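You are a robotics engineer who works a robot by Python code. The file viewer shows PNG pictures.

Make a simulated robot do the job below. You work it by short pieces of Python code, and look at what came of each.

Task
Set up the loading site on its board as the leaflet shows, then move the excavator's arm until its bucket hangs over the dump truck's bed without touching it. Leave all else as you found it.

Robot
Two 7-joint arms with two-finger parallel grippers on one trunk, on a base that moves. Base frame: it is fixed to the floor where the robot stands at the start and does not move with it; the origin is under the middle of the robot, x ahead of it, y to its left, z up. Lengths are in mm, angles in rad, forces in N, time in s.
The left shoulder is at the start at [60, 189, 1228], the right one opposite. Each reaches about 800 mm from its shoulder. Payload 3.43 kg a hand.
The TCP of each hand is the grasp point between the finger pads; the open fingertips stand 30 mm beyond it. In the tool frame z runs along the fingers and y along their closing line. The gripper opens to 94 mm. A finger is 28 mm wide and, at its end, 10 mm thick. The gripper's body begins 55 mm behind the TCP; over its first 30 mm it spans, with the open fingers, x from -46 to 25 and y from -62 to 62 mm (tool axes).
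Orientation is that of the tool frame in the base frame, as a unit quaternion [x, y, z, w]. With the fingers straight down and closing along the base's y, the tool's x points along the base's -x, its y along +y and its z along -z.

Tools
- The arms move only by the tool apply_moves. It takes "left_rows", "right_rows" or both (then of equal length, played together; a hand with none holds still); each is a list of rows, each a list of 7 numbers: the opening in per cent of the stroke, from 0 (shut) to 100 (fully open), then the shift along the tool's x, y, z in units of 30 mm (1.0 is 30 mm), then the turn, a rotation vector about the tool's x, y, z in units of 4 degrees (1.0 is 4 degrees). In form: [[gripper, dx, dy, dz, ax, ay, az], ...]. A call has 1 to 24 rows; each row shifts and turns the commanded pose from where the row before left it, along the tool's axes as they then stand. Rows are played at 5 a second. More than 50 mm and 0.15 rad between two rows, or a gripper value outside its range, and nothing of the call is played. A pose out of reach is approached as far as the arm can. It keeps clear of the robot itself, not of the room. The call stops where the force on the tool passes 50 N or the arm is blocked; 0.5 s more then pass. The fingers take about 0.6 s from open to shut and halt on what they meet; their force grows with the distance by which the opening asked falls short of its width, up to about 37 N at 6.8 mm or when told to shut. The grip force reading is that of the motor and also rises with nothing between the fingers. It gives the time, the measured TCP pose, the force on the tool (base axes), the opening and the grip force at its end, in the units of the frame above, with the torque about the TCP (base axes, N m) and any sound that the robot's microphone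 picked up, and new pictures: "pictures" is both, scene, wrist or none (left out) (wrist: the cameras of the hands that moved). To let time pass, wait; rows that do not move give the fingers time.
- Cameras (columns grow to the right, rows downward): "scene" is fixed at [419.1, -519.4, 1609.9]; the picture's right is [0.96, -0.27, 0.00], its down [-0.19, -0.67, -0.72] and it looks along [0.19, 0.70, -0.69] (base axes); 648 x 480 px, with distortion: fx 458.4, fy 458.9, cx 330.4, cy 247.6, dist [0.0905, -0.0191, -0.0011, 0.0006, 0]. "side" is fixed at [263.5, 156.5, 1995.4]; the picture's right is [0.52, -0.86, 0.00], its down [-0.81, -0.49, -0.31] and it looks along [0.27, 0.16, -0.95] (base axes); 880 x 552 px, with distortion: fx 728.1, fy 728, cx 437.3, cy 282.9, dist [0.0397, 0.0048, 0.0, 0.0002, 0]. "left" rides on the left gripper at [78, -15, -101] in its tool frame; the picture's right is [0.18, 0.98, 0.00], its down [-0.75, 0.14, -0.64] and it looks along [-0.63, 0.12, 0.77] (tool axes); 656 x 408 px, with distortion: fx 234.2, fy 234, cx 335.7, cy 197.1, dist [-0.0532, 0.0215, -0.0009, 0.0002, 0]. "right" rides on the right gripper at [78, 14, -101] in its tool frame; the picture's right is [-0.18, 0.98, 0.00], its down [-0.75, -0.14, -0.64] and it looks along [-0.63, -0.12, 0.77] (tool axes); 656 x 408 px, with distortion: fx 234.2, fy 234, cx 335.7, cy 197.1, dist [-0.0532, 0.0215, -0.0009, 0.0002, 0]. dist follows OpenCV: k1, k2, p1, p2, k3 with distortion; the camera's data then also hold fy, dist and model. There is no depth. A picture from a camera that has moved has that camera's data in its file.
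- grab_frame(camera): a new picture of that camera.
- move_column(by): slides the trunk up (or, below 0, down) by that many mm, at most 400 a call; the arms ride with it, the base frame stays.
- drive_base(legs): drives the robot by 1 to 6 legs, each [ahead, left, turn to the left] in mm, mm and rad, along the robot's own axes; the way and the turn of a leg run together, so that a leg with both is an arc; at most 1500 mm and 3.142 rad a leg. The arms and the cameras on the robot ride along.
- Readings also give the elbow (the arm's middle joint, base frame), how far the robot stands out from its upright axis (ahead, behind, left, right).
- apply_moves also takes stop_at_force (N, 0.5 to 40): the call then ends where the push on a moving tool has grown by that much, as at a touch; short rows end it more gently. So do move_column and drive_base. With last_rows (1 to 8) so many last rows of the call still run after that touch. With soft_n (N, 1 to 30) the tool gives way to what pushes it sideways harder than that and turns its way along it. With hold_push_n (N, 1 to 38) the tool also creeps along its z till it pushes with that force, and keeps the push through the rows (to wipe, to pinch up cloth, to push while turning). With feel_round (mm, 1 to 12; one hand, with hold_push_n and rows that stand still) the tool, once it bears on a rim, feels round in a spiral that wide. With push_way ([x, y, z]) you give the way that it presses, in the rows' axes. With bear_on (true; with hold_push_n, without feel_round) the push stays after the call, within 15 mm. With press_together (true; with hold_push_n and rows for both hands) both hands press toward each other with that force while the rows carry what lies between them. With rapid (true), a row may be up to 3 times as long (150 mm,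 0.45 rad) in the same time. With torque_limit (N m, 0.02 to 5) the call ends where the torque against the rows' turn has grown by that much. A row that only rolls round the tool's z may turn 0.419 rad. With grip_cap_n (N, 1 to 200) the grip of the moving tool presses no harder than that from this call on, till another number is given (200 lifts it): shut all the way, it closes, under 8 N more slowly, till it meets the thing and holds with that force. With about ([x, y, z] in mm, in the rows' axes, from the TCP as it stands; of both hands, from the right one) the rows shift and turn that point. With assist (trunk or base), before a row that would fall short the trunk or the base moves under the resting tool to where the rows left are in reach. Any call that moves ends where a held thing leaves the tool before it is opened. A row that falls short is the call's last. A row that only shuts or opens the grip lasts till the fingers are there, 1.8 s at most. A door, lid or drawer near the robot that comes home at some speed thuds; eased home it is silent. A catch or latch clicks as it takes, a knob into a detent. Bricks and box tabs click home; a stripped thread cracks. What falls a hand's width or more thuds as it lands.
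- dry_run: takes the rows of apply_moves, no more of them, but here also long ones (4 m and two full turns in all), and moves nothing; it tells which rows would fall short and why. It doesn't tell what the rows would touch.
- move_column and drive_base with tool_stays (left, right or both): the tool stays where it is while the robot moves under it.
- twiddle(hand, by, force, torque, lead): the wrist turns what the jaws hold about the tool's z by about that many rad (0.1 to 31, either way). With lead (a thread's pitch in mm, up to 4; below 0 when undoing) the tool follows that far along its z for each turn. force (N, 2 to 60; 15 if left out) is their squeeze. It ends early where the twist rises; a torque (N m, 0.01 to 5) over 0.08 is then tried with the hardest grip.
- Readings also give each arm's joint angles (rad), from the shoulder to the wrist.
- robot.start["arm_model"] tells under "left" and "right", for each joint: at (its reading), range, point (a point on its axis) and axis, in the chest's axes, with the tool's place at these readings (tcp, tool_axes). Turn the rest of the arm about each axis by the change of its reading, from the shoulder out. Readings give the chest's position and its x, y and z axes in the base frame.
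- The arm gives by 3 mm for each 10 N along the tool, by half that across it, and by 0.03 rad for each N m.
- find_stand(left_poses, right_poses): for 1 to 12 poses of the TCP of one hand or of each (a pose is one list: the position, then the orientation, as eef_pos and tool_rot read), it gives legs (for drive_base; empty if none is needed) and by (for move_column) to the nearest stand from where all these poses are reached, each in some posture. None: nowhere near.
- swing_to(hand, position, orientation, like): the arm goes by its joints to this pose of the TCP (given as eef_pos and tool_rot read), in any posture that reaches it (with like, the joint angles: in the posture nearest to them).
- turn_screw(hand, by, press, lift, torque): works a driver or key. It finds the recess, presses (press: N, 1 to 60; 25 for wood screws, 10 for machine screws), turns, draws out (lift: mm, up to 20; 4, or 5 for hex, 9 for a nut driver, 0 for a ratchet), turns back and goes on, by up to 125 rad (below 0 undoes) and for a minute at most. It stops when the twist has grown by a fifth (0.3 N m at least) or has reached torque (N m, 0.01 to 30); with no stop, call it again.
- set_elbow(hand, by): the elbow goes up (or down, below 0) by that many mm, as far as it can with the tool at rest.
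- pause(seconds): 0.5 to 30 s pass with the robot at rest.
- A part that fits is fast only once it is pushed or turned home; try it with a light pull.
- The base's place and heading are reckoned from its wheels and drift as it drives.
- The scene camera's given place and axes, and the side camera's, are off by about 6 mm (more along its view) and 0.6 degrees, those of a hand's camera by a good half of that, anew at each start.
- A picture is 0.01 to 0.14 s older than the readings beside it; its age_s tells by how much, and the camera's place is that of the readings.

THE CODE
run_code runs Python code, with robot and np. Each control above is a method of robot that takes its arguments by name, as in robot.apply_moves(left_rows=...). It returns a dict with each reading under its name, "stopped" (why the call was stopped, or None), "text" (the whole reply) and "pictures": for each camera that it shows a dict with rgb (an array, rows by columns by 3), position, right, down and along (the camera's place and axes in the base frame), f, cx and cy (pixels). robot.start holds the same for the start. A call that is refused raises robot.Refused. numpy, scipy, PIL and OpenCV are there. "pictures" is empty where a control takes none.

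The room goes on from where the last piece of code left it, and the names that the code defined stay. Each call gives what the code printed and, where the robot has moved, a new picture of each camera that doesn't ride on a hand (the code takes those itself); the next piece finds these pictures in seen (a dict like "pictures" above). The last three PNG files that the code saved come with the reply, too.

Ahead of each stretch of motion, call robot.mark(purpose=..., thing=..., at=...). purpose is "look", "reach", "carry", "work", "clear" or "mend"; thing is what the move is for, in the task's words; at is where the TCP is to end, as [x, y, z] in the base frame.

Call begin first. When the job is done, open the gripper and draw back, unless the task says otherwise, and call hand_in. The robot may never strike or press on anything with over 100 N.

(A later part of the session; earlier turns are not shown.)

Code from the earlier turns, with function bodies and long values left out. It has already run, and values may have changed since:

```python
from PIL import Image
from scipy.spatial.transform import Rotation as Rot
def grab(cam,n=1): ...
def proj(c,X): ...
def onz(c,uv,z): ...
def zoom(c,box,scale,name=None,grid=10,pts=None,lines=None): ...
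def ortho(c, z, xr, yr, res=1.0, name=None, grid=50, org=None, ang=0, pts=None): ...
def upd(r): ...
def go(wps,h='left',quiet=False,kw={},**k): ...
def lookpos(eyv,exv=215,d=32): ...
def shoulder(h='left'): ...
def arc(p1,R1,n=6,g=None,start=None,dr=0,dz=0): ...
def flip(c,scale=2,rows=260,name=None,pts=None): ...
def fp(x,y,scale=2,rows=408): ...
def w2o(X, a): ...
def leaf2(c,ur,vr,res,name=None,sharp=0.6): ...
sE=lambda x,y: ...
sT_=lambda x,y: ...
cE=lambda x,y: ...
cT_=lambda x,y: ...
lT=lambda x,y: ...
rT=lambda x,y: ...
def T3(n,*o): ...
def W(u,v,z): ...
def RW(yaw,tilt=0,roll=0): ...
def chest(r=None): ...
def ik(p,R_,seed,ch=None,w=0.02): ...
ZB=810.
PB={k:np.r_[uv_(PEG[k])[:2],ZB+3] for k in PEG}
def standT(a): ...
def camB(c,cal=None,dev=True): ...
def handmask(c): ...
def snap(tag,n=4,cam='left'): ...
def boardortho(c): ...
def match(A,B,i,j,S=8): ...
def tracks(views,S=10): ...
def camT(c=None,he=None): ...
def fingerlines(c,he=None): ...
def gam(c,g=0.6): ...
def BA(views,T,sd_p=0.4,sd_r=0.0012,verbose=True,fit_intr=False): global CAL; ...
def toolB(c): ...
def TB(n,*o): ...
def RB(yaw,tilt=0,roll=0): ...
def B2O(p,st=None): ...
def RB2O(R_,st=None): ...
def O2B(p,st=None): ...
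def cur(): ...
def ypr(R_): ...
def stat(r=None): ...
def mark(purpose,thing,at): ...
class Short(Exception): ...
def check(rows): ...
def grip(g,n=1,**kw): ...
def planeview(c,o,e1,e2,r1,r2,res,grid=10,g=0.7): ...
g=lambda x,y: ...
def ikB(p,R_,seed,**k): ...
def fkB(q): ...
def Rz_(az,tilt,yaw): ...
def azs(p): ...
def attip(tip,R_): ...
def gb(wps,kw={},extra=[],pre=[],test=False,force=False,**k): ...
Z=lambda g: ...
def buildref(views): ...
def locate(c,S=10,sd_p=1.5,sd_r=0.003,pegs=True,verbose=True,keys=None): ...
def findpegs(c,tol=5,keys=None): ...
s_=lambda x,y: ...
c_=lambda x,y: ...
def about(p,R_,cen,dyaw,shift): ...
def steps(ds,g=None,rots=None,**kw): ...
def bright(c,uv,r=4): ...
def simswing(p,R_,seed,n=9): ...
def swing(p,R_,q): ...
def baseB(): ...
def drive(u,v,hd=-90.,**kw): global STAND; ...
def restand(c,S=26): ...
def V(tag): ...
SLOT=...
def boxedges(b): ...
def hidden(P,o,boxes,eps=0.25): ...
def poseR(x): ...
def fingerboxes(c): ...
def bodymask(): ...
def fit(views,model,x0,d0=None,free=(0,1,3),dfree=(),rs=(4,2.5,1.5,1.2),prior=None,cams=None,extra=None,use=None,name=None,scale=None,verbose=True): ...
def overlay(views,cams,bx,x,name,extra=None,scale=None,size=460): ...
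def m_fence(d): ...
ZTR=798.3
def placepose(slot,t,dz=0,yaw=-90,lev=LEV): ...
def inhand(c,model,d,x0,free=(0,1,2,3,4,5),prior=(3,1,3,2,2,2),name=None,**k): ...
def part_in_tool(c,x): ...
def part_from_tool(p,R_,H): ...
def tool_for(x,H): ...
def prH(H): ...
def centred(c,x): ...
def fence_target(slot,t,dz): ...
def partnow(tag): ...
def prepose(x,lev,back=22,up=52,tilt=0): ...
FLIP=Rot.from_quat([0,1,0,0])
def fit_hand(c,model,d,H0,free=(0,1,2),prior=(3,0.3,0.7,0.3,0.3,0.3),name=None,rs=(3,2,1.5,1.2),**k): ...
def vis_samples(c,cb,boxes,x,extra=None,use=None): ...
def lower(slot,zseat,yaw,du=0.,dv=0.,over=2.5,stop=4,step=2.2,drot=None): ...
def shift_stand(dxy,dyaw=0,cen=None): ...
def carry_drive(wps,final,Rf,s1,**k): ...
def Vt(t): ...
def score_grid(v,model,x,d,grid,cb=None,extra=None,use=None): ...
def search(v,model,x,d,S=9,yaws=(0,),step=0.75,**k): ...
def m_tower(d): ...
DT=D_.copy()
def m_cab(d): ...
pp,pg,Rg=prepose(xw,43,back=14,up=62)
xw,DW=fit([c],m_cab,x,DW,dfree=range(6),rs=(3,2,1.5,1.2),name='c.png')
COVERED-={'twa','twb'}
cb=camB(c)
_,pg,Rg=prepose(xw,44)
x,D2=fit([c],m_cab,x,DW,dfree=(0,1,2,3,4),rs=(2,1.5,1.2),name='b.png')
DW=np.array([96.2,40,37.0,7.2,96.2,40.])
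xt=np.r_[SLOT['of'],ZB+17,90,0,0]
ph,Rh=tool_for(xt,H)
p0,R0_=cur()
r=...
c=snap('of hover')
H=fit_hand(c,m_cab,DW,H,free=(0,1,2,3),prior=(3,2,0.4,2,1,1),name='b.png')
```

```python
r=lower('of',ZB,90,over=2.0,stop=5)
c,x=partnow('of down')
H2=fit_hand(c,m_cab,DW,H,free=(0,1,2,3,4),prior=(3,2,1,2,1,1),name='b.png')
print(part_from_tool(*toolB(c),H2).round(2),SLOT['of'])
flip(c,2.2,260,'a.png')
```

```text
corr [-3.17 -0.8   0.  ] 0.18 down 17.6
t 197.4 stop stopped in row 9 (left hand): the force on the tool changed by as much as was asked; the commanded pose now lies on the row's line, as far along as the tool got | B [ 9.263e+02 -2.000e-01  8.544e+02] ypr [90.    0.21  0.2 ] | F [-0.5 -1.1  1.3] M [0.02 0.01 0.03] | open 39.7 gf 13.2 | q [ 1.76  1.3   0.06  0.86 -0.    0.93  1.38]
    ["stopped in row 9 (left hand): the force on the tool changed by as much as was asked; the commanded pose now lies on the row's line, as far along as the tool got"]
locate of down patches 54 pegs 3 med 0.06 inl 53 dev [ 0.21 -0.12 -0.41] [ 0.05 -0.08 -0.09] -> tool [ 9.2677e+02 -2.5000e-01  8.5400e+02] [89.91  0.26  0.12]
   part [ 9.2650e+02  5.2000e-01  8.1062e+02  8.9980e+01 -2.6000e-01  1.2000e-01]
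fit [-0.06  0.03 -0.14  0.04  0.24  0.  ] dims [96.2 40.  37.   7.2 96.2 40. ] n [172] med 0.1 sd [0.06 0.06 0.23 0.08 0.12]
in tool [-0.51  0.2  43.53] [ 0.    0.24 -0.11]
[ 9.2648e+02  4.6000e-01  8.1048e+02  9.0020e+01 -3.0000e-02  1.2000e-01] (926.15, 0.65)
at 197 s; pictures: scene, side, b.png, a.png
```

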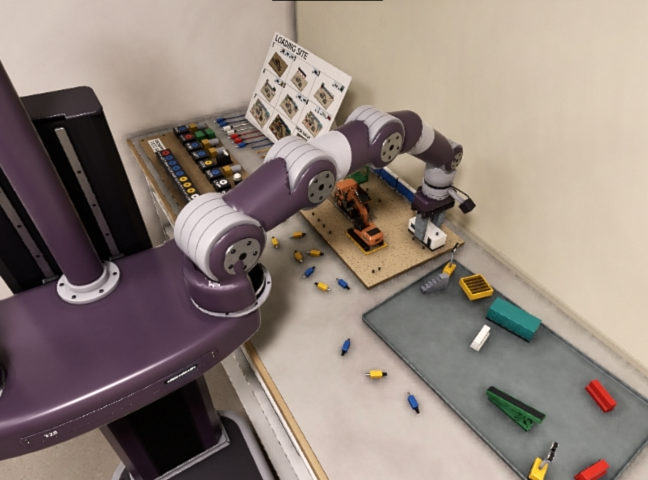

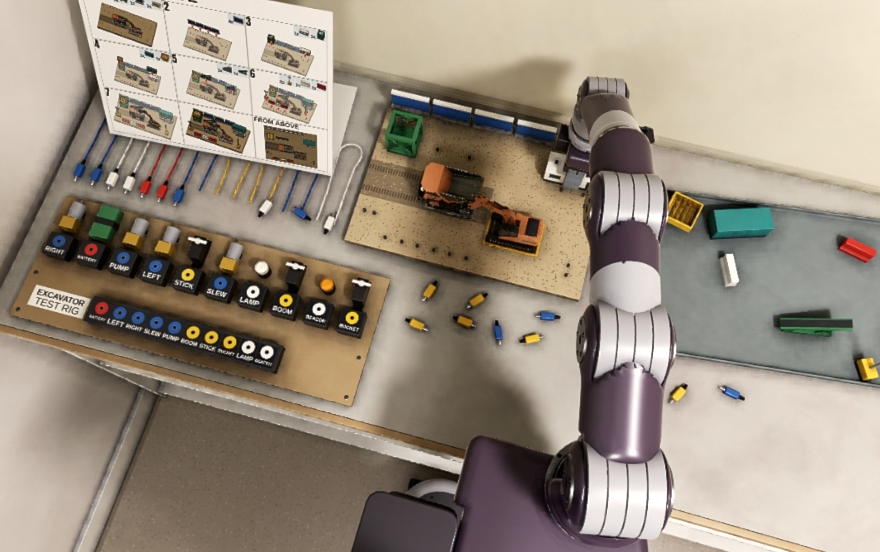

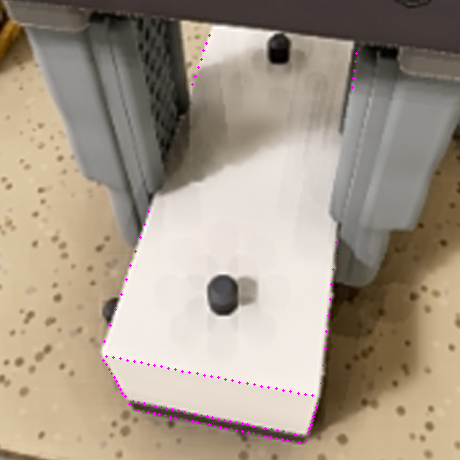

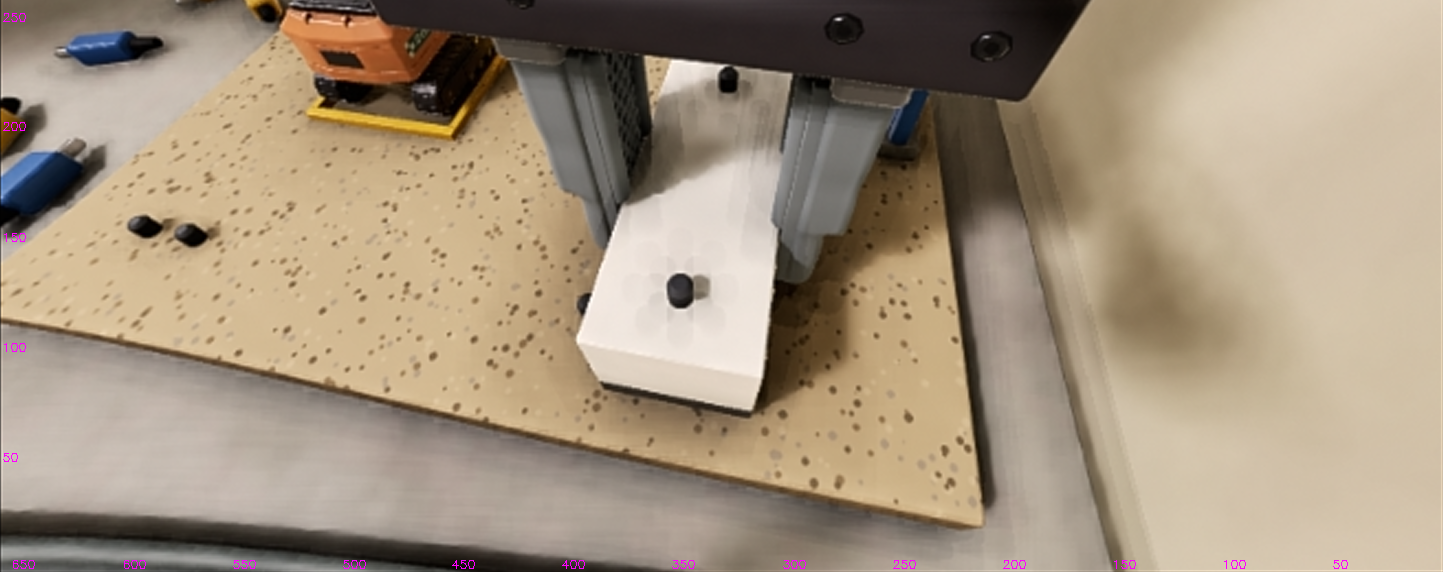

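```python
DE=np.array([96.2,40,35.0,7.2,96.2,40.]); xe=np.array([911,-299,ZTR,107,0,0.])
for t in ('fD pre','tw pre','tw at'):
    v=Vt(t); x=search(v,m_cab,xe,DE,S=10,yaws=(-4,-2,0,2,4)); x,D_=fit([v],m_cab,x,DE,dfree=(2,3),rs=(2,1.5,1.2),name='b.png')
sv=grab('side',4); sv['fixed']='side'; x=search(sv,m_cab,xe,DE,S=10,yaws=(-4,-2,0,2,4)); xs_,_=fit([sv],m_cab,x,DE,rs=(2,1.5,1.2),name='a.png')
```

```text
search 12.38 [ 910.8 -298.5  798.3  109.     0.     0. ]
fit [ 910.37 -299.44  798.3   107.87    0.      0.  ] dims [96.2  40.   37.07  6.94 96.2  40.  ] n [171] med 0.12 sd [0.08 0.11 0.11 0.13 0.18]
search 13.95 [ 909.2 -303.8  798.3  107.     0.     0. ]
fit [ 908.95 -304.76  798.3   107.9     0.      0.  ] dims [96.2  40.   36.83  6.9  96.2  40.  ] n [175] med 0.11 sd [0.09 0.16 0.11 0.12 0.15]
search 10.85 [ 910.8 -302.2  798.3  107.     0.     0. ]
fit [ 910.61 -302.78  798.3   107.92    0.      0.  ] dims [96.2  40.   37.08  6.99 96.2  40.  ] n [284] med 0.16 sd [0.07 0.07 0.09 0.06 0.1 ]
search 15.07 [ 911.5 -299.2  798.3  109.     0.     0. ]
fit [ 911.53 -299.04  798.3   108.2     0.      0.  ] dims [96.2 40.  35.   7.2 96.2 40. ] n [199] med 0.14 sd [0.09 0.12 0.17]
at 197 s; pictures: b.png, a.png
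```

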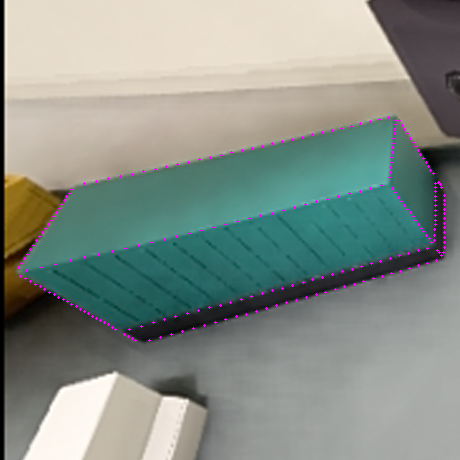

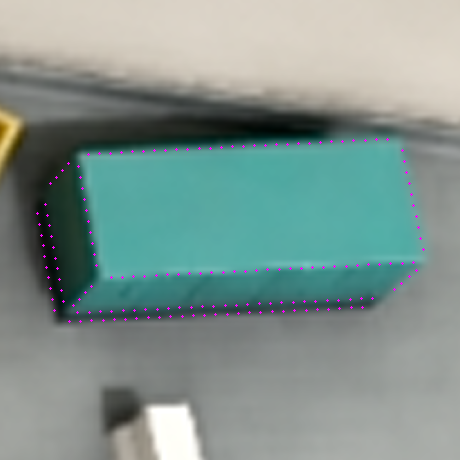

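```python
im=ortho(camB(sv),805,(780,1010),(-380,-60),0.3,grid=20)
Image.fromarray(im).save('a.png')
im=ortho(camB(Vt('wc pre')),805,(640,940),(-330,-50),0.35,grid=20); Image.fromarray(im).save('b.png')
```

```text
at 197 s; pictures: a.png, b.png
```

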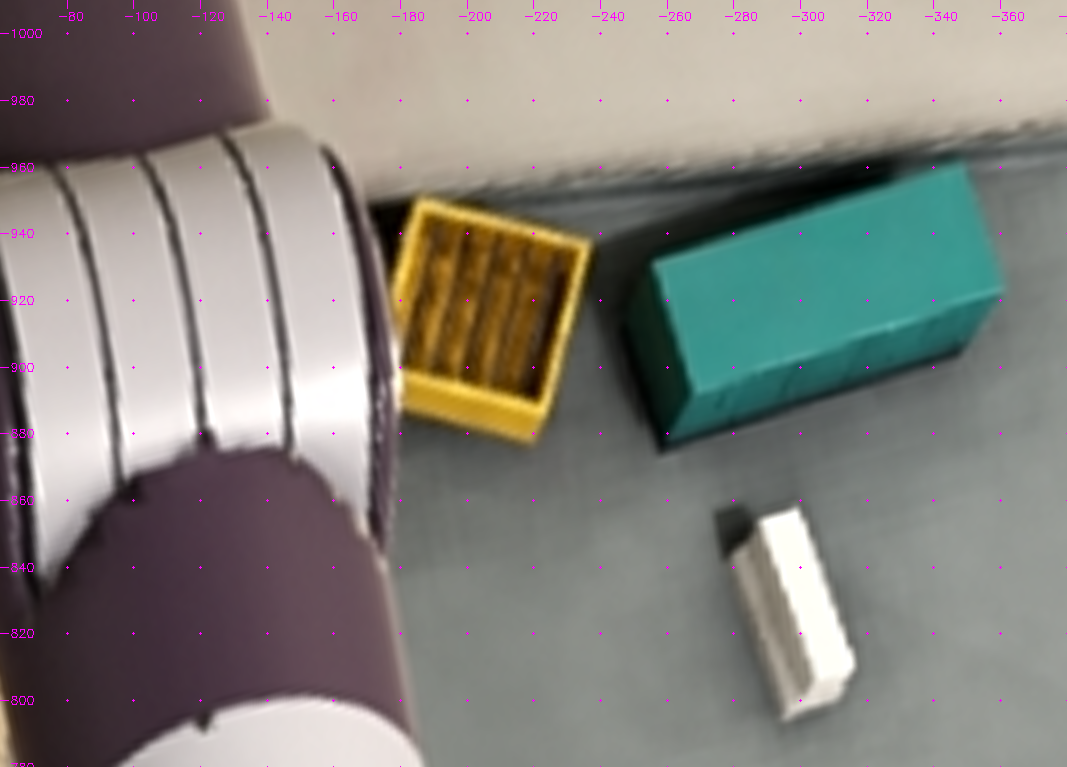

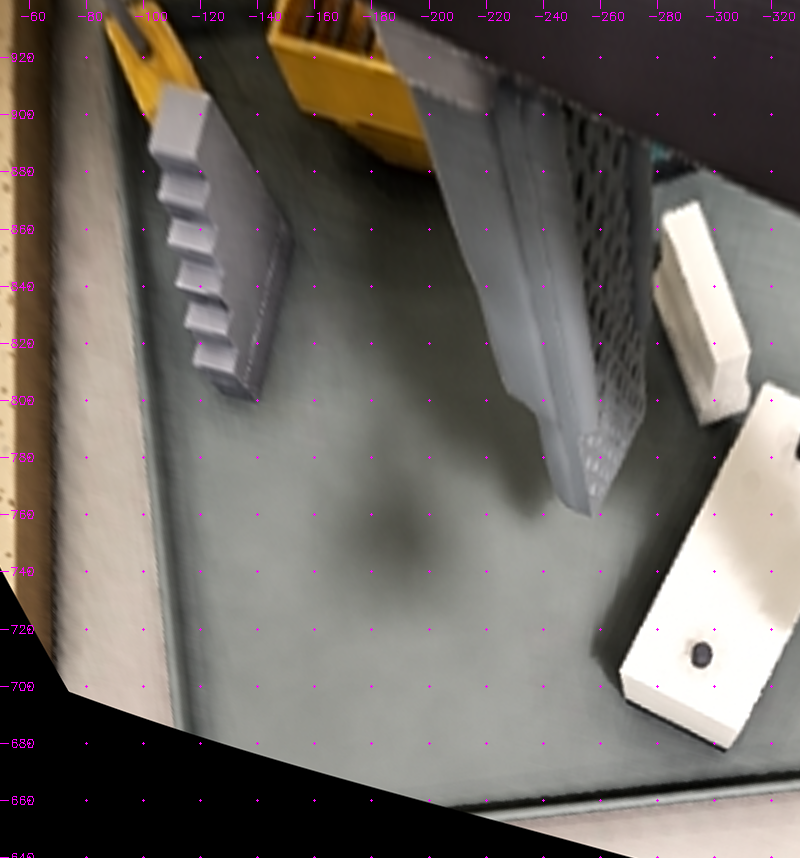

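```python
COVERED|={'of_a','of_b'}
XOF=part_from_tool(*toolB(c),H2)
DE=DW.copy(); xe=np.array([911,-299.5,ZTR,107.9,0,0.])
pp,pg,Rg=prepose(xe,44,back=0,up=54,tilt=-8); pp=pp+[-4,2,0]; print(pp,pg)
p0,R0_=cur()
mark('clear','white cabin',p0+[0,0,36])
r=steps([[0,0,0],[0,0,0]],g=[52,62])
c=snap('of rel'); locate(c)
XOF,_=fit([c],m_cab,XOF,DW,free=(0,1,2,3),rs=(2,1.5,1.2),prior=[3,3,0.6,3,1,1])
mark('reach','teal cabin',pg)
p0,R0_=cur()
r=gb([(p0+[-1,0,32],R0_,64),(np.array([898,-70,932.]),Rz_(0,3,95),66),(np.array([895,-170,932.]),Rz_(-20,4,102),66),(pp,Rg,66)],vmax=32,blend=14)
c=snap('te pre')
x=search(c,m_cab,xe,DE,S=7,yaws=(-2,0,2))
xe,D_=fit([c],m_cab,x,DE,rs=(2,1.5,1.2),name='b.png')
flip(c,2.2,260,'a.png')
```

```text
[ 905.11786596 -291.67280086  895.87179502] [ 909.11786596 -293.67280086  841.87179502]
t 198.6 stop None | B [9.251e+02 6.000e-01 8.539e+02] ypr [89.96 -0.36  0.14] | F [0.3 0.4 0.2] M [-0.02  0.01  0.02] | open 58.6 gf 0.2 | q [1.77 1.3  0.06 0.85 0.01 0.94 1.37]
locate of rel patches 51 pegs 2 med 0.06 inl 51 dev [ 1.51 -0.07 -0.34] [-0.07 -0.06 -0.11] -> tool [9.2687e+02 4.1000e-01 8.5341e+02] [ 8.984e+01 -4.300e-01  8.000e-02]
fit [ 9.2647e+02  7.5000e-01  8.1049e+02  8.9880e+01 -3.0000e-02  1.2000e-01] dims [96.2 40.  37.   7.2 96.2 40. ] n [191] med 0.1 sd [0.04 0.04 0.17 0.07]
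t 202.1 stop None | B [ 905.4 -289.4  895. ] ypr [ 1.0807e+02 -7.6700e+00  5.0000e-02] | F [ 0.3  0.6 -0.5] M [ 0.02  0.03 -0.03] | open 62.4 gf 0.0 | q [1.28 1.1  0.12 1.01 0.15 0.84 2.09]
    rows 12 miss [ 0.3  2.3 -0.9] [0.3  0.14 0.16]
search 12.3 [ 910.  -296.8  798.3  107.9    0.     0. ]
fit [ 910.37 -296.48  798.3   108.06    0.      0.  ] dims [96.2 40.  37.   7.2 96.2 40. ] n [194] med 0.13 sd [0.05 0.03 0.1 ]
at 202 s; pictures: scene, side, b.png, a.png
```

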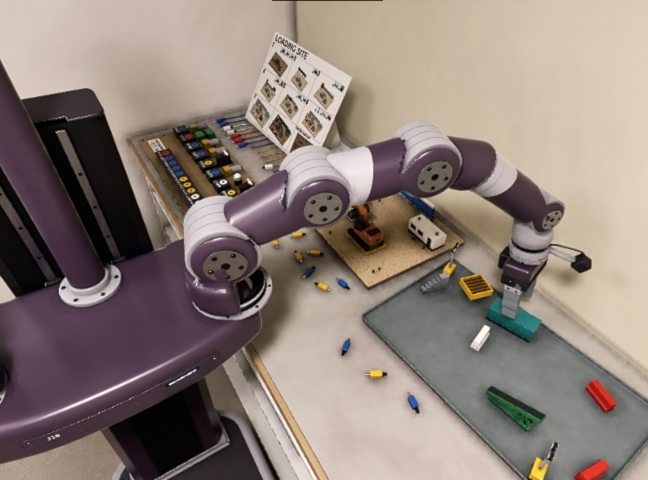

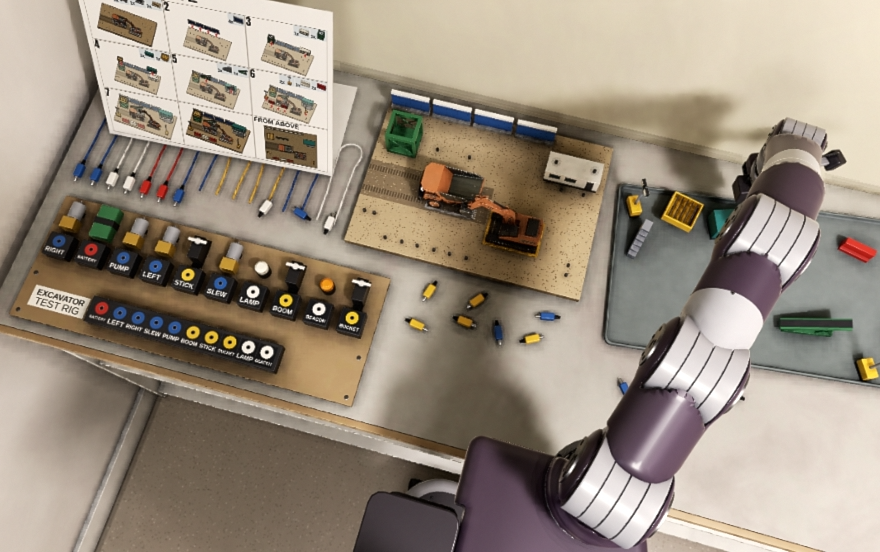

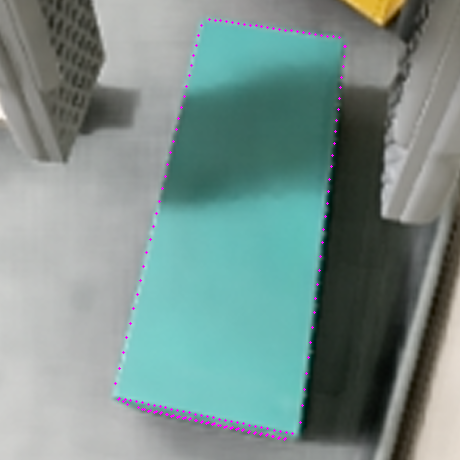

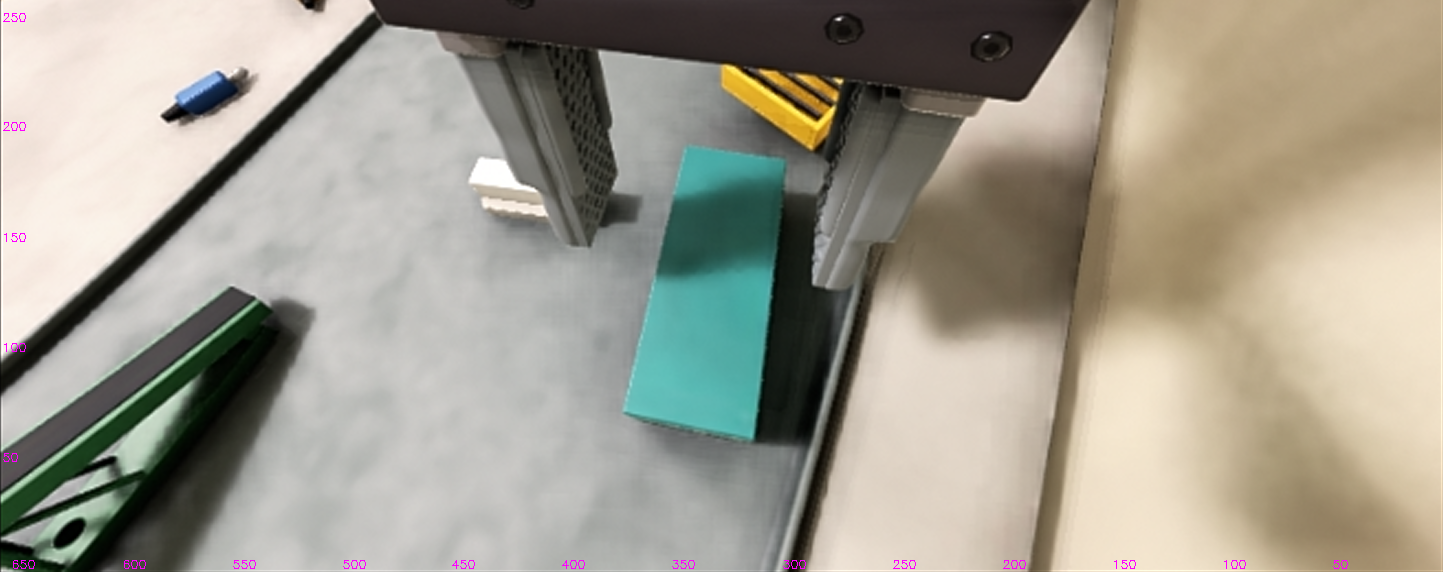

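```python
_,pg,Rg=prepose(xe,44.5,tilt=-8)
r=gb([(pg+[0,0,32],Rg,62),(pg,Rg,56)],vmax=26,blend=10,kw=dict(stop_at_force=8))
c=snap('te at')
x=search(c,m_cab,xe,DE,S=4)
x,_=fit([c],m_cab,x,DE,rs=(2,1.5,1.2))
H0=part_in_tool(c,x); prH(H0)
assert abs(H0[0][1])<3.5 and not r['stopped']
r=grip(0,grip_cap_n=15)
c=snap('te held')
H=fit_hand(c,m_cab,DE,(H0[0]*[1,0,1],H0[1]),free=(0,1,2,3),prior=(3,2,0.4,2,1,1),name='b.png')
xt=np.r_[XOF[:2],XOF[2]+DW[2]+13,-90,0,0]; ph,Rh=tool_for(xt,H); print(ph.round(1),ypr(Rh))
p0,R0_=cur()
wps=[(p0+[-2,1,34],R0_,0),(np.array([885,-255,915.]),Rz_(-30,4,75),0),(np.array([862,-170,948.]),RB(5,-2),0),(np.array([885,-70,946.]),RB(-62,-5),0),(ph+[-8,-4,14],Rh,0),(ph,Rh,0)]
rows,path=gb(wps,vmax=30,wmax=0.14,blend=14,test=True)
for p,R_ in path[::2]:
    xx=part_from_tool(p,R_,H); cs=poseR(xx).apply([[a,b,0] for a in (-48,0,48) for b in (-20,20)])+xx[:3]
    print(p.round(),xx[3:].round(),'low',cs[:,2].min().round(),'d lamp',np.hypot(*(cs[:,:2]-[900,-119]).T).min().round())
```

```text
t 204.8 stop None | B [ 907.7 -292.5  842.2] ypr [ 1.0796e+02 -7.8100e+00 -1.0000e-02] | F [-0.5 -0.9  0.1] M [-0.    0.02  0.01] | open 53.3 gf 0.0 | q [1.28 1.23 0.13 0.92 0.16 0.79 2.08]
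    rows 3 miss [-0.8 -2.  -0.2] [ 0.19  0.05 -0.11]
search 14.1 [ 909.4 -298.2  798.3  108.1    0.     0. ]
fit [ 909.39 -298.38  798.3   108.1     0.      0.  ] dims [96.2 40.  37.   7.2 96.2 40. ] n [185] med 0.17 sd [0.04 0.03 0.07]
in tool [ 0.07  0.16 44.27] [-0.   -7.81 -0.14]
t 206.1 stop None | B [ 906.9 -292.1  842.1] ypr [ 1.0801e+02 -7.8700e+00 -7.0000e-02] | F [ 1.   0.6 -0.1] M [-0.09 -0.02 -0.04] | open 39.4 gf 14.7 | q [1.28 1.23 0.13 0.92 0.16 0.78 2.08]
fit [-0.04  0.1  -0.82 -0.04  0.    0.  ] dims [96.2 40.  37.   7.2 96.2 40. ] n [157] med 0.13 sd [0.03 0.07 0.31 0.1 ]
in tool [-0.    0.1  45.09] [-0.01 -7.81 -0.1 ]
[926.4  -5.4 905.2] [-9.01e+01 -7.81e+00 -1.00e-02]
28 rows: every row is in reach
[ 906. -292.  858.] [108.   0.  -0.] low 813.0 d lamp 127.0
[ 898. -279.  889.] [97. -2. -2.] low 842.0 d lamp 115.0
[ 889. -263.  907.] [82. -5. -3.] low 856.0 d lamp 98.0
[ 882. -244.  919.] [67. -7. -3.] low 867.0 d lamp 77.0
[ 877. -225.  927.] [51. -7. -2.] low 875.0 d lamp 59.0
[ 872. -206.  934.] [35. -7. -2.] low 883.0 d lamp 45.0
[ 867. -187.  941.] [20. -6. -1.] low 891.0 d lamp 35.0
[ 863. -168.  948.] [ 4. -6.  0.] low 898.0 d lamp 27.0
[ 868. -145.  947.] [-12.  -5.   0.] low 898.0 d lamp 23.0
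[ 873. -121.  947.] [-28.  -4.   0.] low 898.0 d lamp 23.0
[879. -98. 947.] [-43.  -4.   0.] low 898.0 d lamp 24.0
[884. -74. 946.] [-59.  -3.   0.] low 899.0 d lamp 11.0
[900. -43. 934.] [-74.  -2.   0.] low 888.0 d lamp 30.0
[919. -10. 917.] [-89.  -0.   0.] low 872.0 d lamp 66.0
at 206 s; pictures: scene, side, b.png
```

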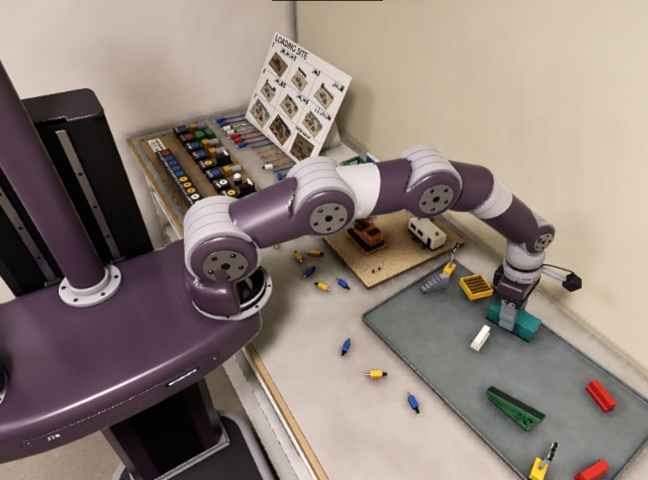

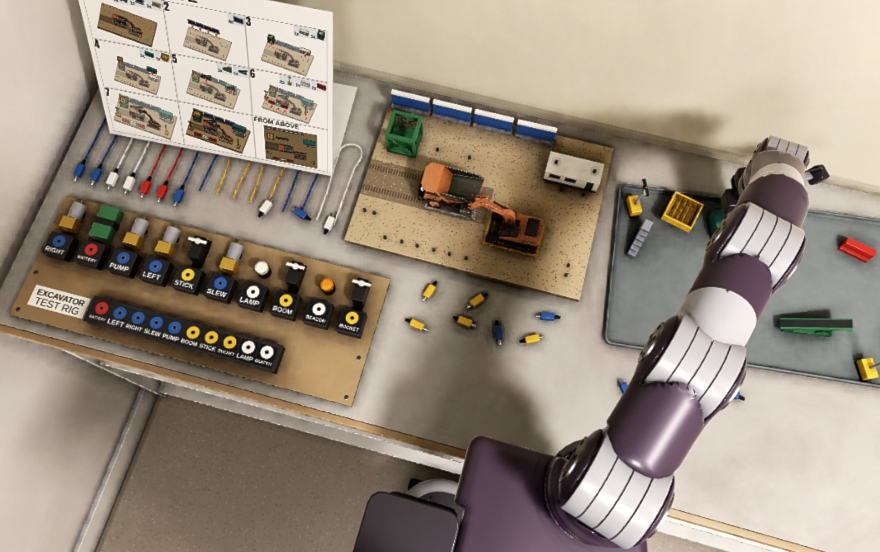

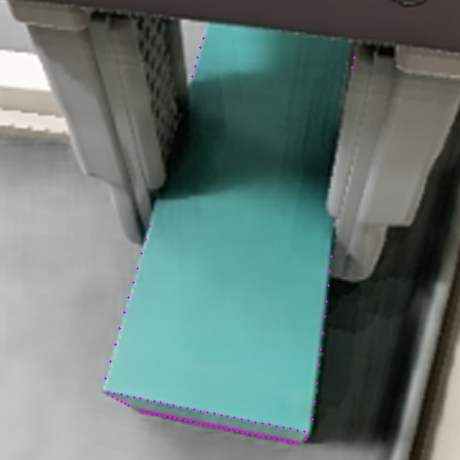

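```python
sv=grab('side',6); sv['fixed']='side'; cv_=grab('scene',6); cv_['fixed']='scene'
pts=np.array([[900,-119,z] for z in (798,820,885,900)],float)
ims=[]
for v in (sv,cv_):
    uv=proj(camB(v),pts); m=uv.mean(0); ims.append(zoom(gam(v,0.7),(m[0]-30,m[1]-30,m[0]+30,m[1]+30),9,pts=uv)[:530,:530])
Image.fromarray(np.hstack(ims)).save('a.png')
```

```text
at 206 s; pictures: a.png
```

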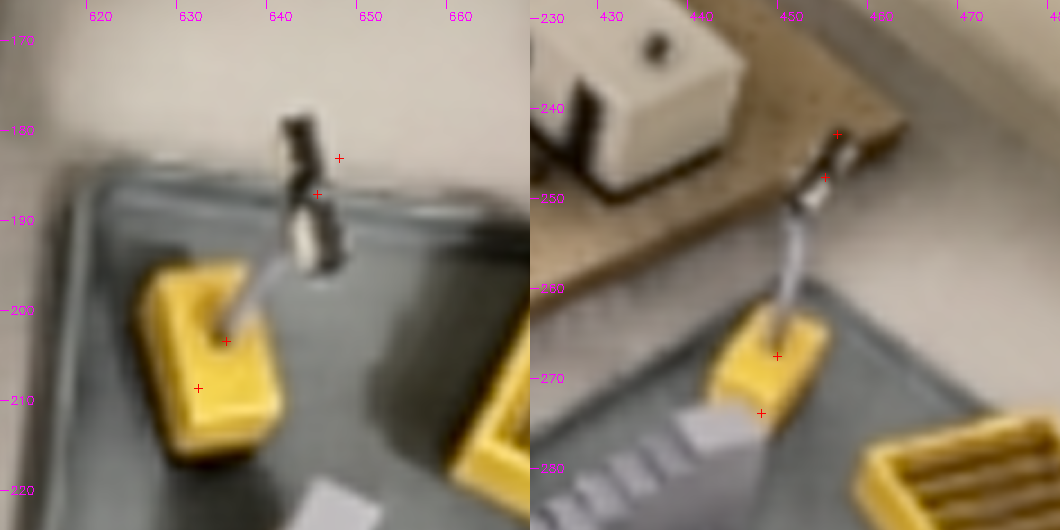

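```python
H=(np.array([0,0.1,44.6]),H[1])
ph,Rh=tool_for(xt,H)
mark('carry','teal cabin',ph)
wps=[(p0+[-2,1,26],R0_*Rot.from_euler('z',0.05),0),(np.array([882,-258,918.]),Rz_(-30,4,75),0),(np.array([852,-180,952.]),RB(8,-2),0),(np.array([880,-52,948.]),RB(-64,-5),0),(ph+[-6,-1,14],Rh,0),(ph,Rh,0)]
r=gb(wps,vmax=34,wmax=0.148,blend=14)
c=snap('te hover'); locate(c)
H=fit_hand(c,m_cab,DE,H,free=(0,1,2,3),prior=(3,2,0.3,2,1,1),name='b.png')
print(part_from_tool(*toolB(c),H).round(2),XOF.round(2))
flip(c,2.2,260,'a.png')
```

```text
t 212.9 stop None | B [924.8  -8.8 904.3] ypr [-90.1   -7.75   0.21] | F [-0.1 -0.9 -0.1] M [-0.    0.02 -0.02] | open 39.7 gf 14.2 | q [ 1.7   1.11  0.12  0.94 -0.16  0.95 -1.6 ]
    rows 26 miss [-1.6 -3.5 -0.4] [-0.06 -0.22 -0.03]
locate te hover patches 63 pegs 2 med 0.05 inl 63 dev [ 1.38 -0.56  0.4 ] [-0.1   0.06 -0.03] -> tool [925.98  -9.59 904.75] [-90.14  -7.64   0.14]
fit [-0.32 -0.07 -0.43 -0.12  0.    0.  ] dims [96.2 40.  37.   7.2 96.2 40. ] n [154] med 0.23 sd [0.04 0.08 0.34 0.11]
in tool [2.600e-01 3.000e-02 4.507e+01] [-0.01 -7.81  0.02]
[ 9.2614e+02 -3.3300e+00  8.6012e+02 -9.0180e+01 -1.7000e-01  1.6000e-01] [ 9.2647e+02  7.5000e-01  8.1049e+02  8.9880e+01 -3.0000e-02  1.2000e-01]
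at 213 s; pictures: scene, side, b.png, a.png
```

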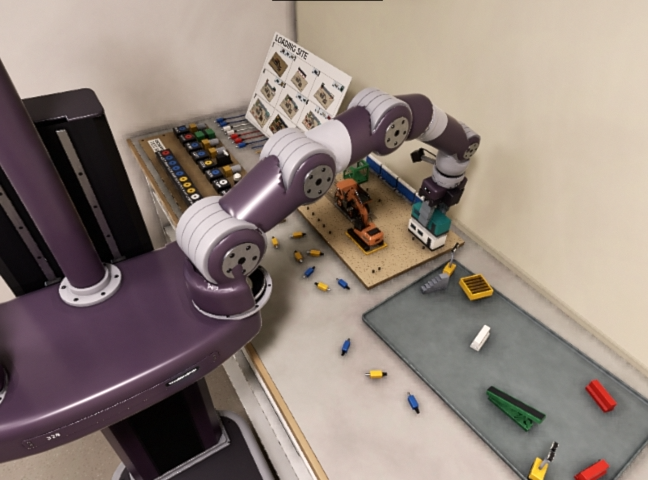

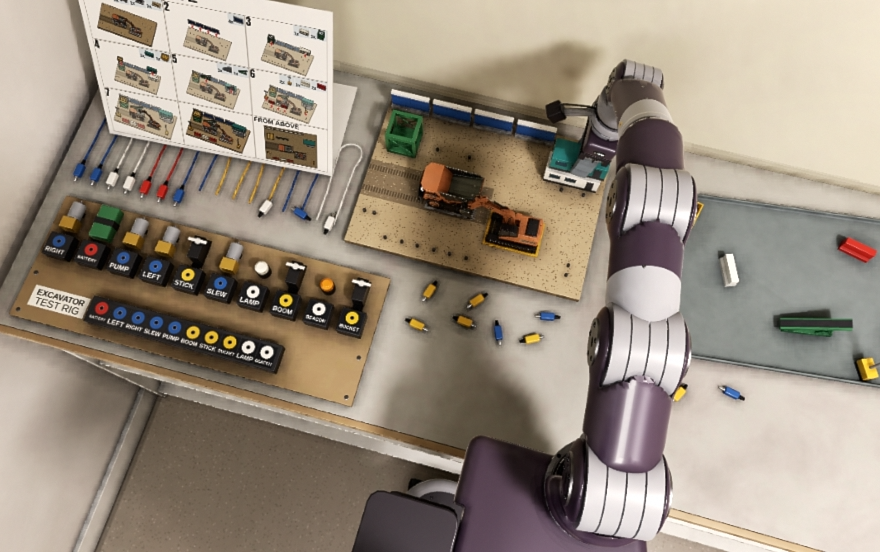

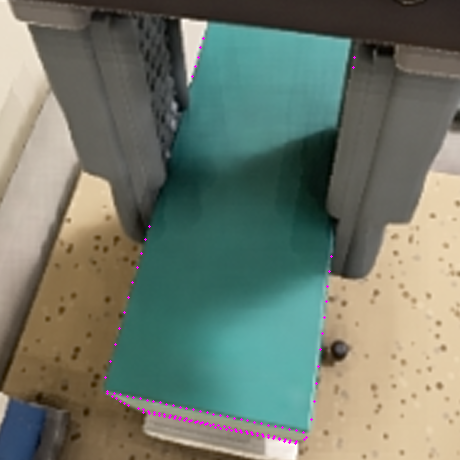

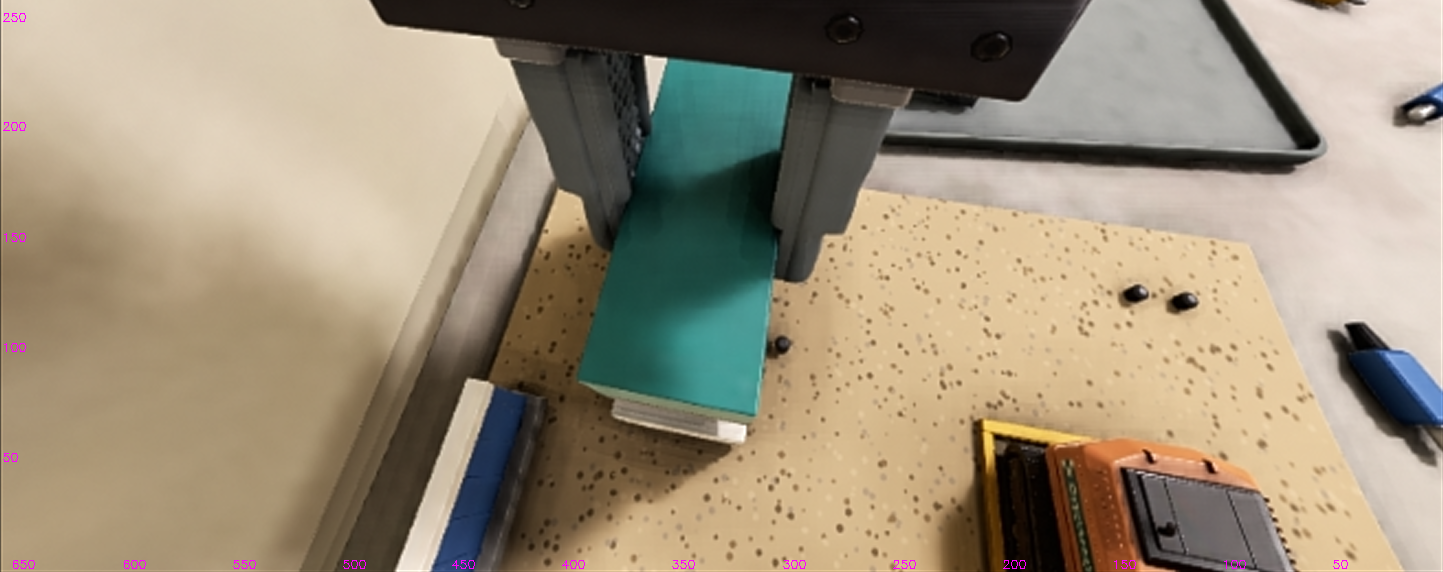

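```python
SLOT['te']=(float(XOF[0])-0.1,float(XOF[1]))
H=(np.array([0.12,0.05,44.8]),H[1])
r=lower('te',XOF[2]+DW[2]-0.4,-90.1,over=2.0,stop=5)
c,x=partnow('te down')
H2=fit_hand(c,m_cab,DE,H,free=(0,1,2,3),prior=(3,2,0.5,2,1,1),name='b.png')
print(part_from_tool(*toolB(c),H2).round(2),SLOT['te'])
flip(c,2.2,260,'a.png')
```

```text
corr [ 0.22  4.26 -0.  ] 0.08 down 15.3
t 215.1 stop stopped in row 8 (left hand): the force on the tool changed by as much as was asked; the commanded pose now lies on the row's line, as far along as the tool got | B [927.1  -4.3 893.6] ypr [-90.07  -7.73   0.2 ] | F [ 0.6 -1.   1.3] M [ 0.02  0.03 -0.  ] | open 39.7 gf 14.1 | q [ 1.71  1.14  0.12  0.92 -0.16  0.95 -1.61]
    ["stopped in row 8 (left hand): the force on the tool changed by as much as was asked; the commanded pose now lies on the row's line, as far along as the tool got"]
locate te down patches 61 pegs 2 med 0.05 inl 61 dev [-0.22  0.01 -0.37] [-0.09  0.05 -0.02] -> tool [926.75  -4.46 893.28] [-90.1   -7.64   0.16]
   part [ 9.2693e+02  1.6200e+00  8.4890e+02 -9.0140e+01 -1.7000e-01  1.7000e-01]
fit [-0.32  0.   -0.29  0.03  0.    0.  ] dims [96.2 40.  37.   7.2 96.2 40. ] n [156] med 0.33 sd [0.04 0.08 0.32 0.11]
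in tool [ 0.4   0.05 45.13] [-0.01 -7.81 -0.02]
[ 9.2693e+02  1.9400e+00  8.4861e+02 -9.0110e+01 -1.7000e-01  1.7000e-01] (926.36940516029, 0.7466153999567993)
at 215 s; pictures: scene, side, b.png, a.png
```

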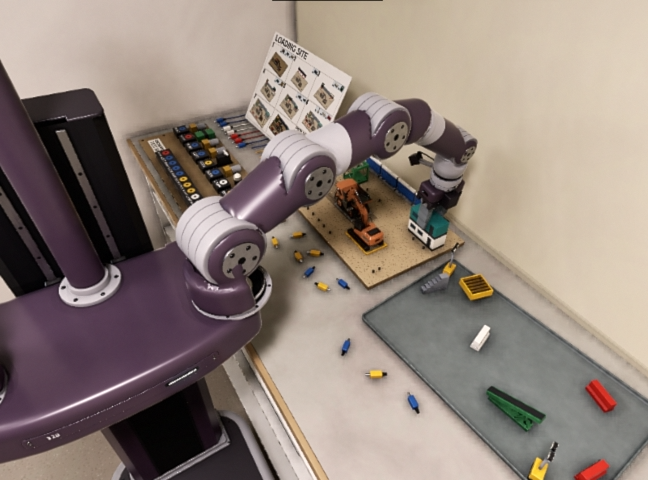

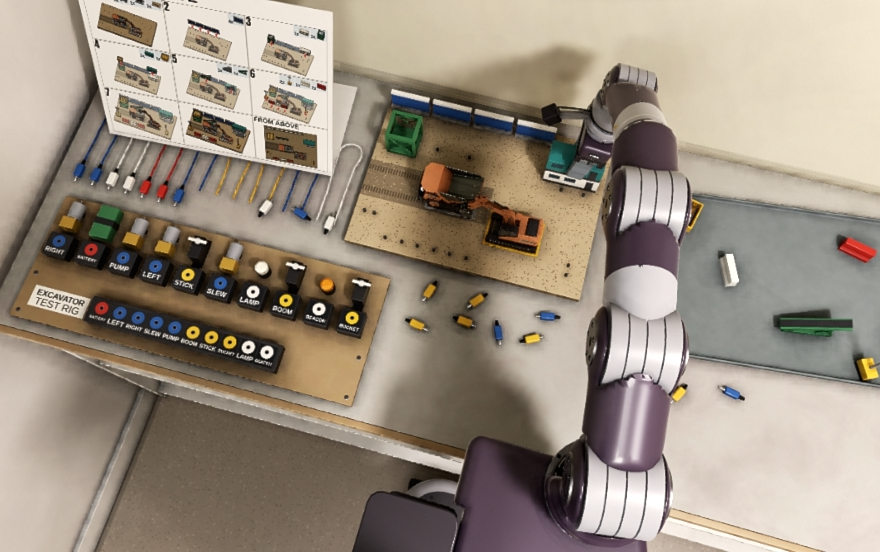

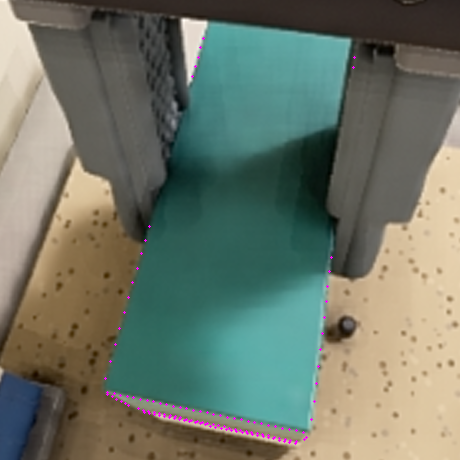

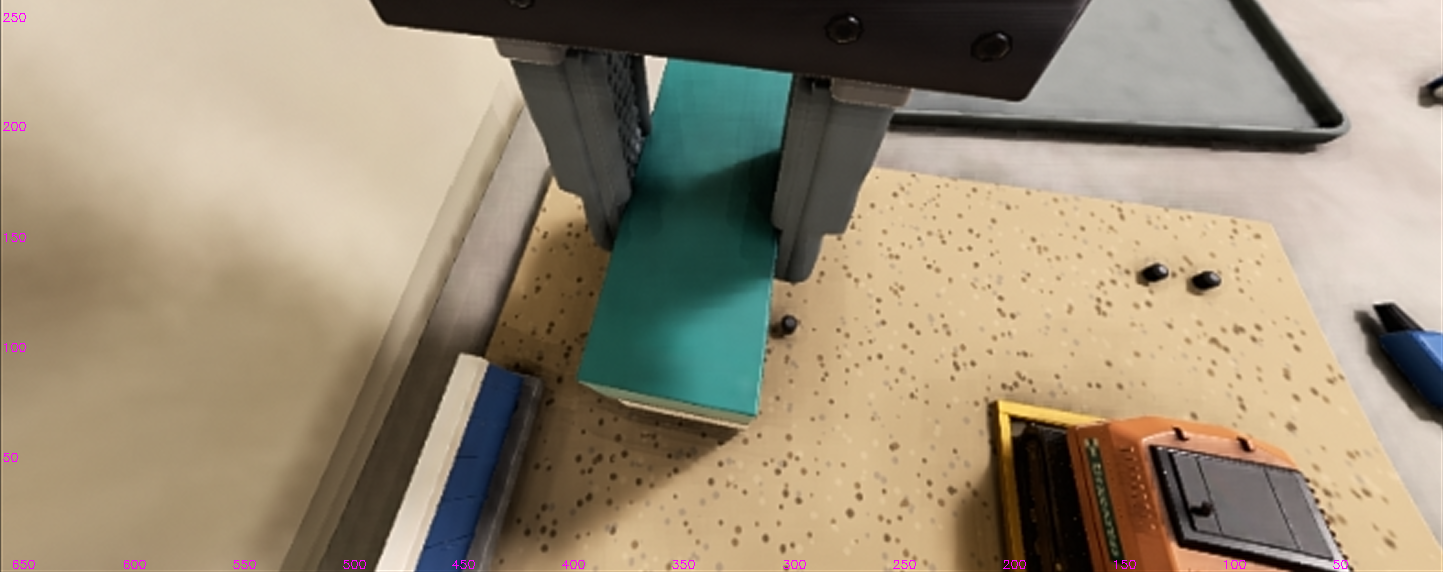

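```python
p0,R0_=cur()
mark('clear','teal cabin',p0+[0,0,36])
r=steps([[0,0,-0.4],[0,0,0]],g=[52,62])
c=snap('te rel'); locate(c)
XTE,_=fit([c],m_cab,part_from_tool(*toolB(c),H2),DE,free=(0,1,2,3),rs=(2,1.5,1.2),prior=[3,3,2,3,1,1])
ims=[]
for t in ('exc pre','fA pre','fB pre','fC pre','fD pre','fD at','tw pre','wc pre'):
    v=Vt(t); cb=camB(v); P=np.array([902,-197,820.]); uv=proj(cb,P); 
    if (P-cb['position'])@cb['along']>0 and 0<uv[0]<656 and 0<uv[1]<260:
        h=np.clip(234*48/np.linalg.norm(P-cb['position']),25,80); print(t,uv.round())
        ims.append(zoom(gam(v,0.7),(uv[0]-h,uv[1]-h,uv[0]+h+1,uv[1]+h+1),360/(2*h),grid=0)[:360,:360][::-1,::-1])
while len(ims)%4: ims.append(ims[0]*0)
Image.fromarray(np.vstack([np.hstack(ims[i:i+4]) for i in range(0,len(ims),4)])).save('a.png')
```

```text
t 215.9 stop None | B [925.9  -1.9 893.1] ypr [-90.04  -7.66   0.  ] | F [ 0.2 -0.6 -0.6] M [-0.01  0.01 -0.01] | open 58.5 gf 0.0 | q [ 1.71  1.14  0.12  0.92 -0.16  0.95 -1.61]
locate te rel patches 57 pegs 2 med 0.04 inl 57 dev [ 0.18 -1.24 -0.47] [-0.07 -0.02 -0.07] -> tool [926.04  -3.27 892.7 ] [-9.011e+01 -7.590e+00  2.000e-02]
fit [ 9.2680e+02  3.1700e+00  8.4825e+02 -9.0230e+01 -2.1000e-01  3.0000e-02] dims [96.2 40.  37.   7.2 96.2 40. ] n [175] med 0.22 sd [0.05 0.04 0.24 0.08]
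fB pre [432.  79.]
fD pre [566. 126.]
tw pre [597. 180.]
wc pre [453. 241.]
at 216 s; pictures: scene, side, a.png
```

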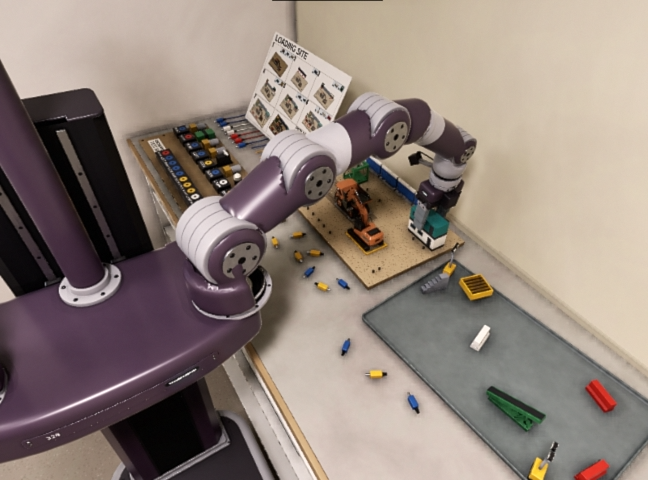

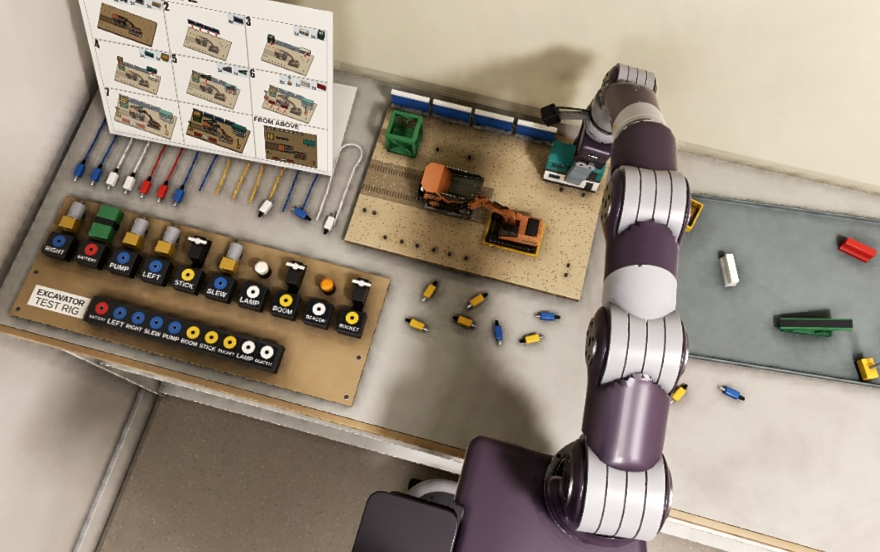

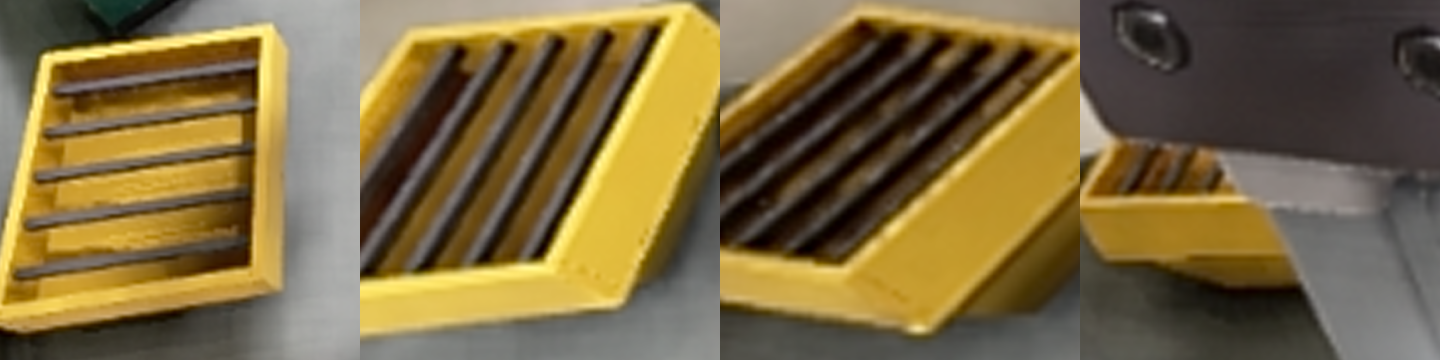

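```python
def m_hop(d):
    a,b,h,h1,t=d[0]/2,d[1]/2,d[2],d[3],d[4]
    return [(-a,a,b-t,b,h1,h),(-a,a,-b,-b+t,h1,h),(-a,-a+t,-b,b,h1,h),(a-t,a,-b,b,h1,h),(-a+t,a-t,-b+t,b-t,h1,h-5)]
use_h=lambda e: not (abs(e[0][2]-e[1][2])<0.01 and DH[3]+1<e[0][2]<DH[2]-1)
DH=np.array([52,48,38,22,2.5]); xh=np.array([902,-197,ZTR,-16,0,0.])
for t in ('fB pre','fD pre','tw pre'):
    v=Vt(t); x=search(v,m_hop,xh,DH,S=7,yaws=(-2,0,2),use=use_h); x,D_=fit([v],m_hop,x,DH,dfree=(0,1,3,4),rs=(3,2,1.5,1.2),use=use_h,name={'fB pre':'a.png','fD pre':'b.png','tw pre':'c.png'}[t])
```

```text
search 14.2 [ 904.8 -196.5  798.3  -14.     0.     0. ]
fit [ 904.45 -197.04  798.3   -14.48    0.      0.  ] dims [52.19 49.64 38.   22.05  2.56] n [339] med 0.12 sd [0.03 0.04 0.07 0.08 0.08 0.29 0.05]
search 14.61 [ 901.  -199.5  798.3  -14.     0.     0. ]
fit [ 900.91 -199.61  798.3   -14.65    0.      0.  ] dims [52.02 49.37 38.   22.22  2.8 ] n [367] med 0.12 sd [0.04 0.04 0.1  0.08 0.09 0.1  0.06]
search 14.2 [ 899.5 -204.   798.3  -14.     0.     0. ]
fit [ 899.84 -203.62  798.3   -14.44    0.      0.  ] dims [51.72 49.27 38.   20.73  2.62] n [318] med 0.15 sd [0.06 0.06 0.15 0.13 0.15 0.12 0.08]
at 216 s; pictures: a.png, b.png, c.png
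```

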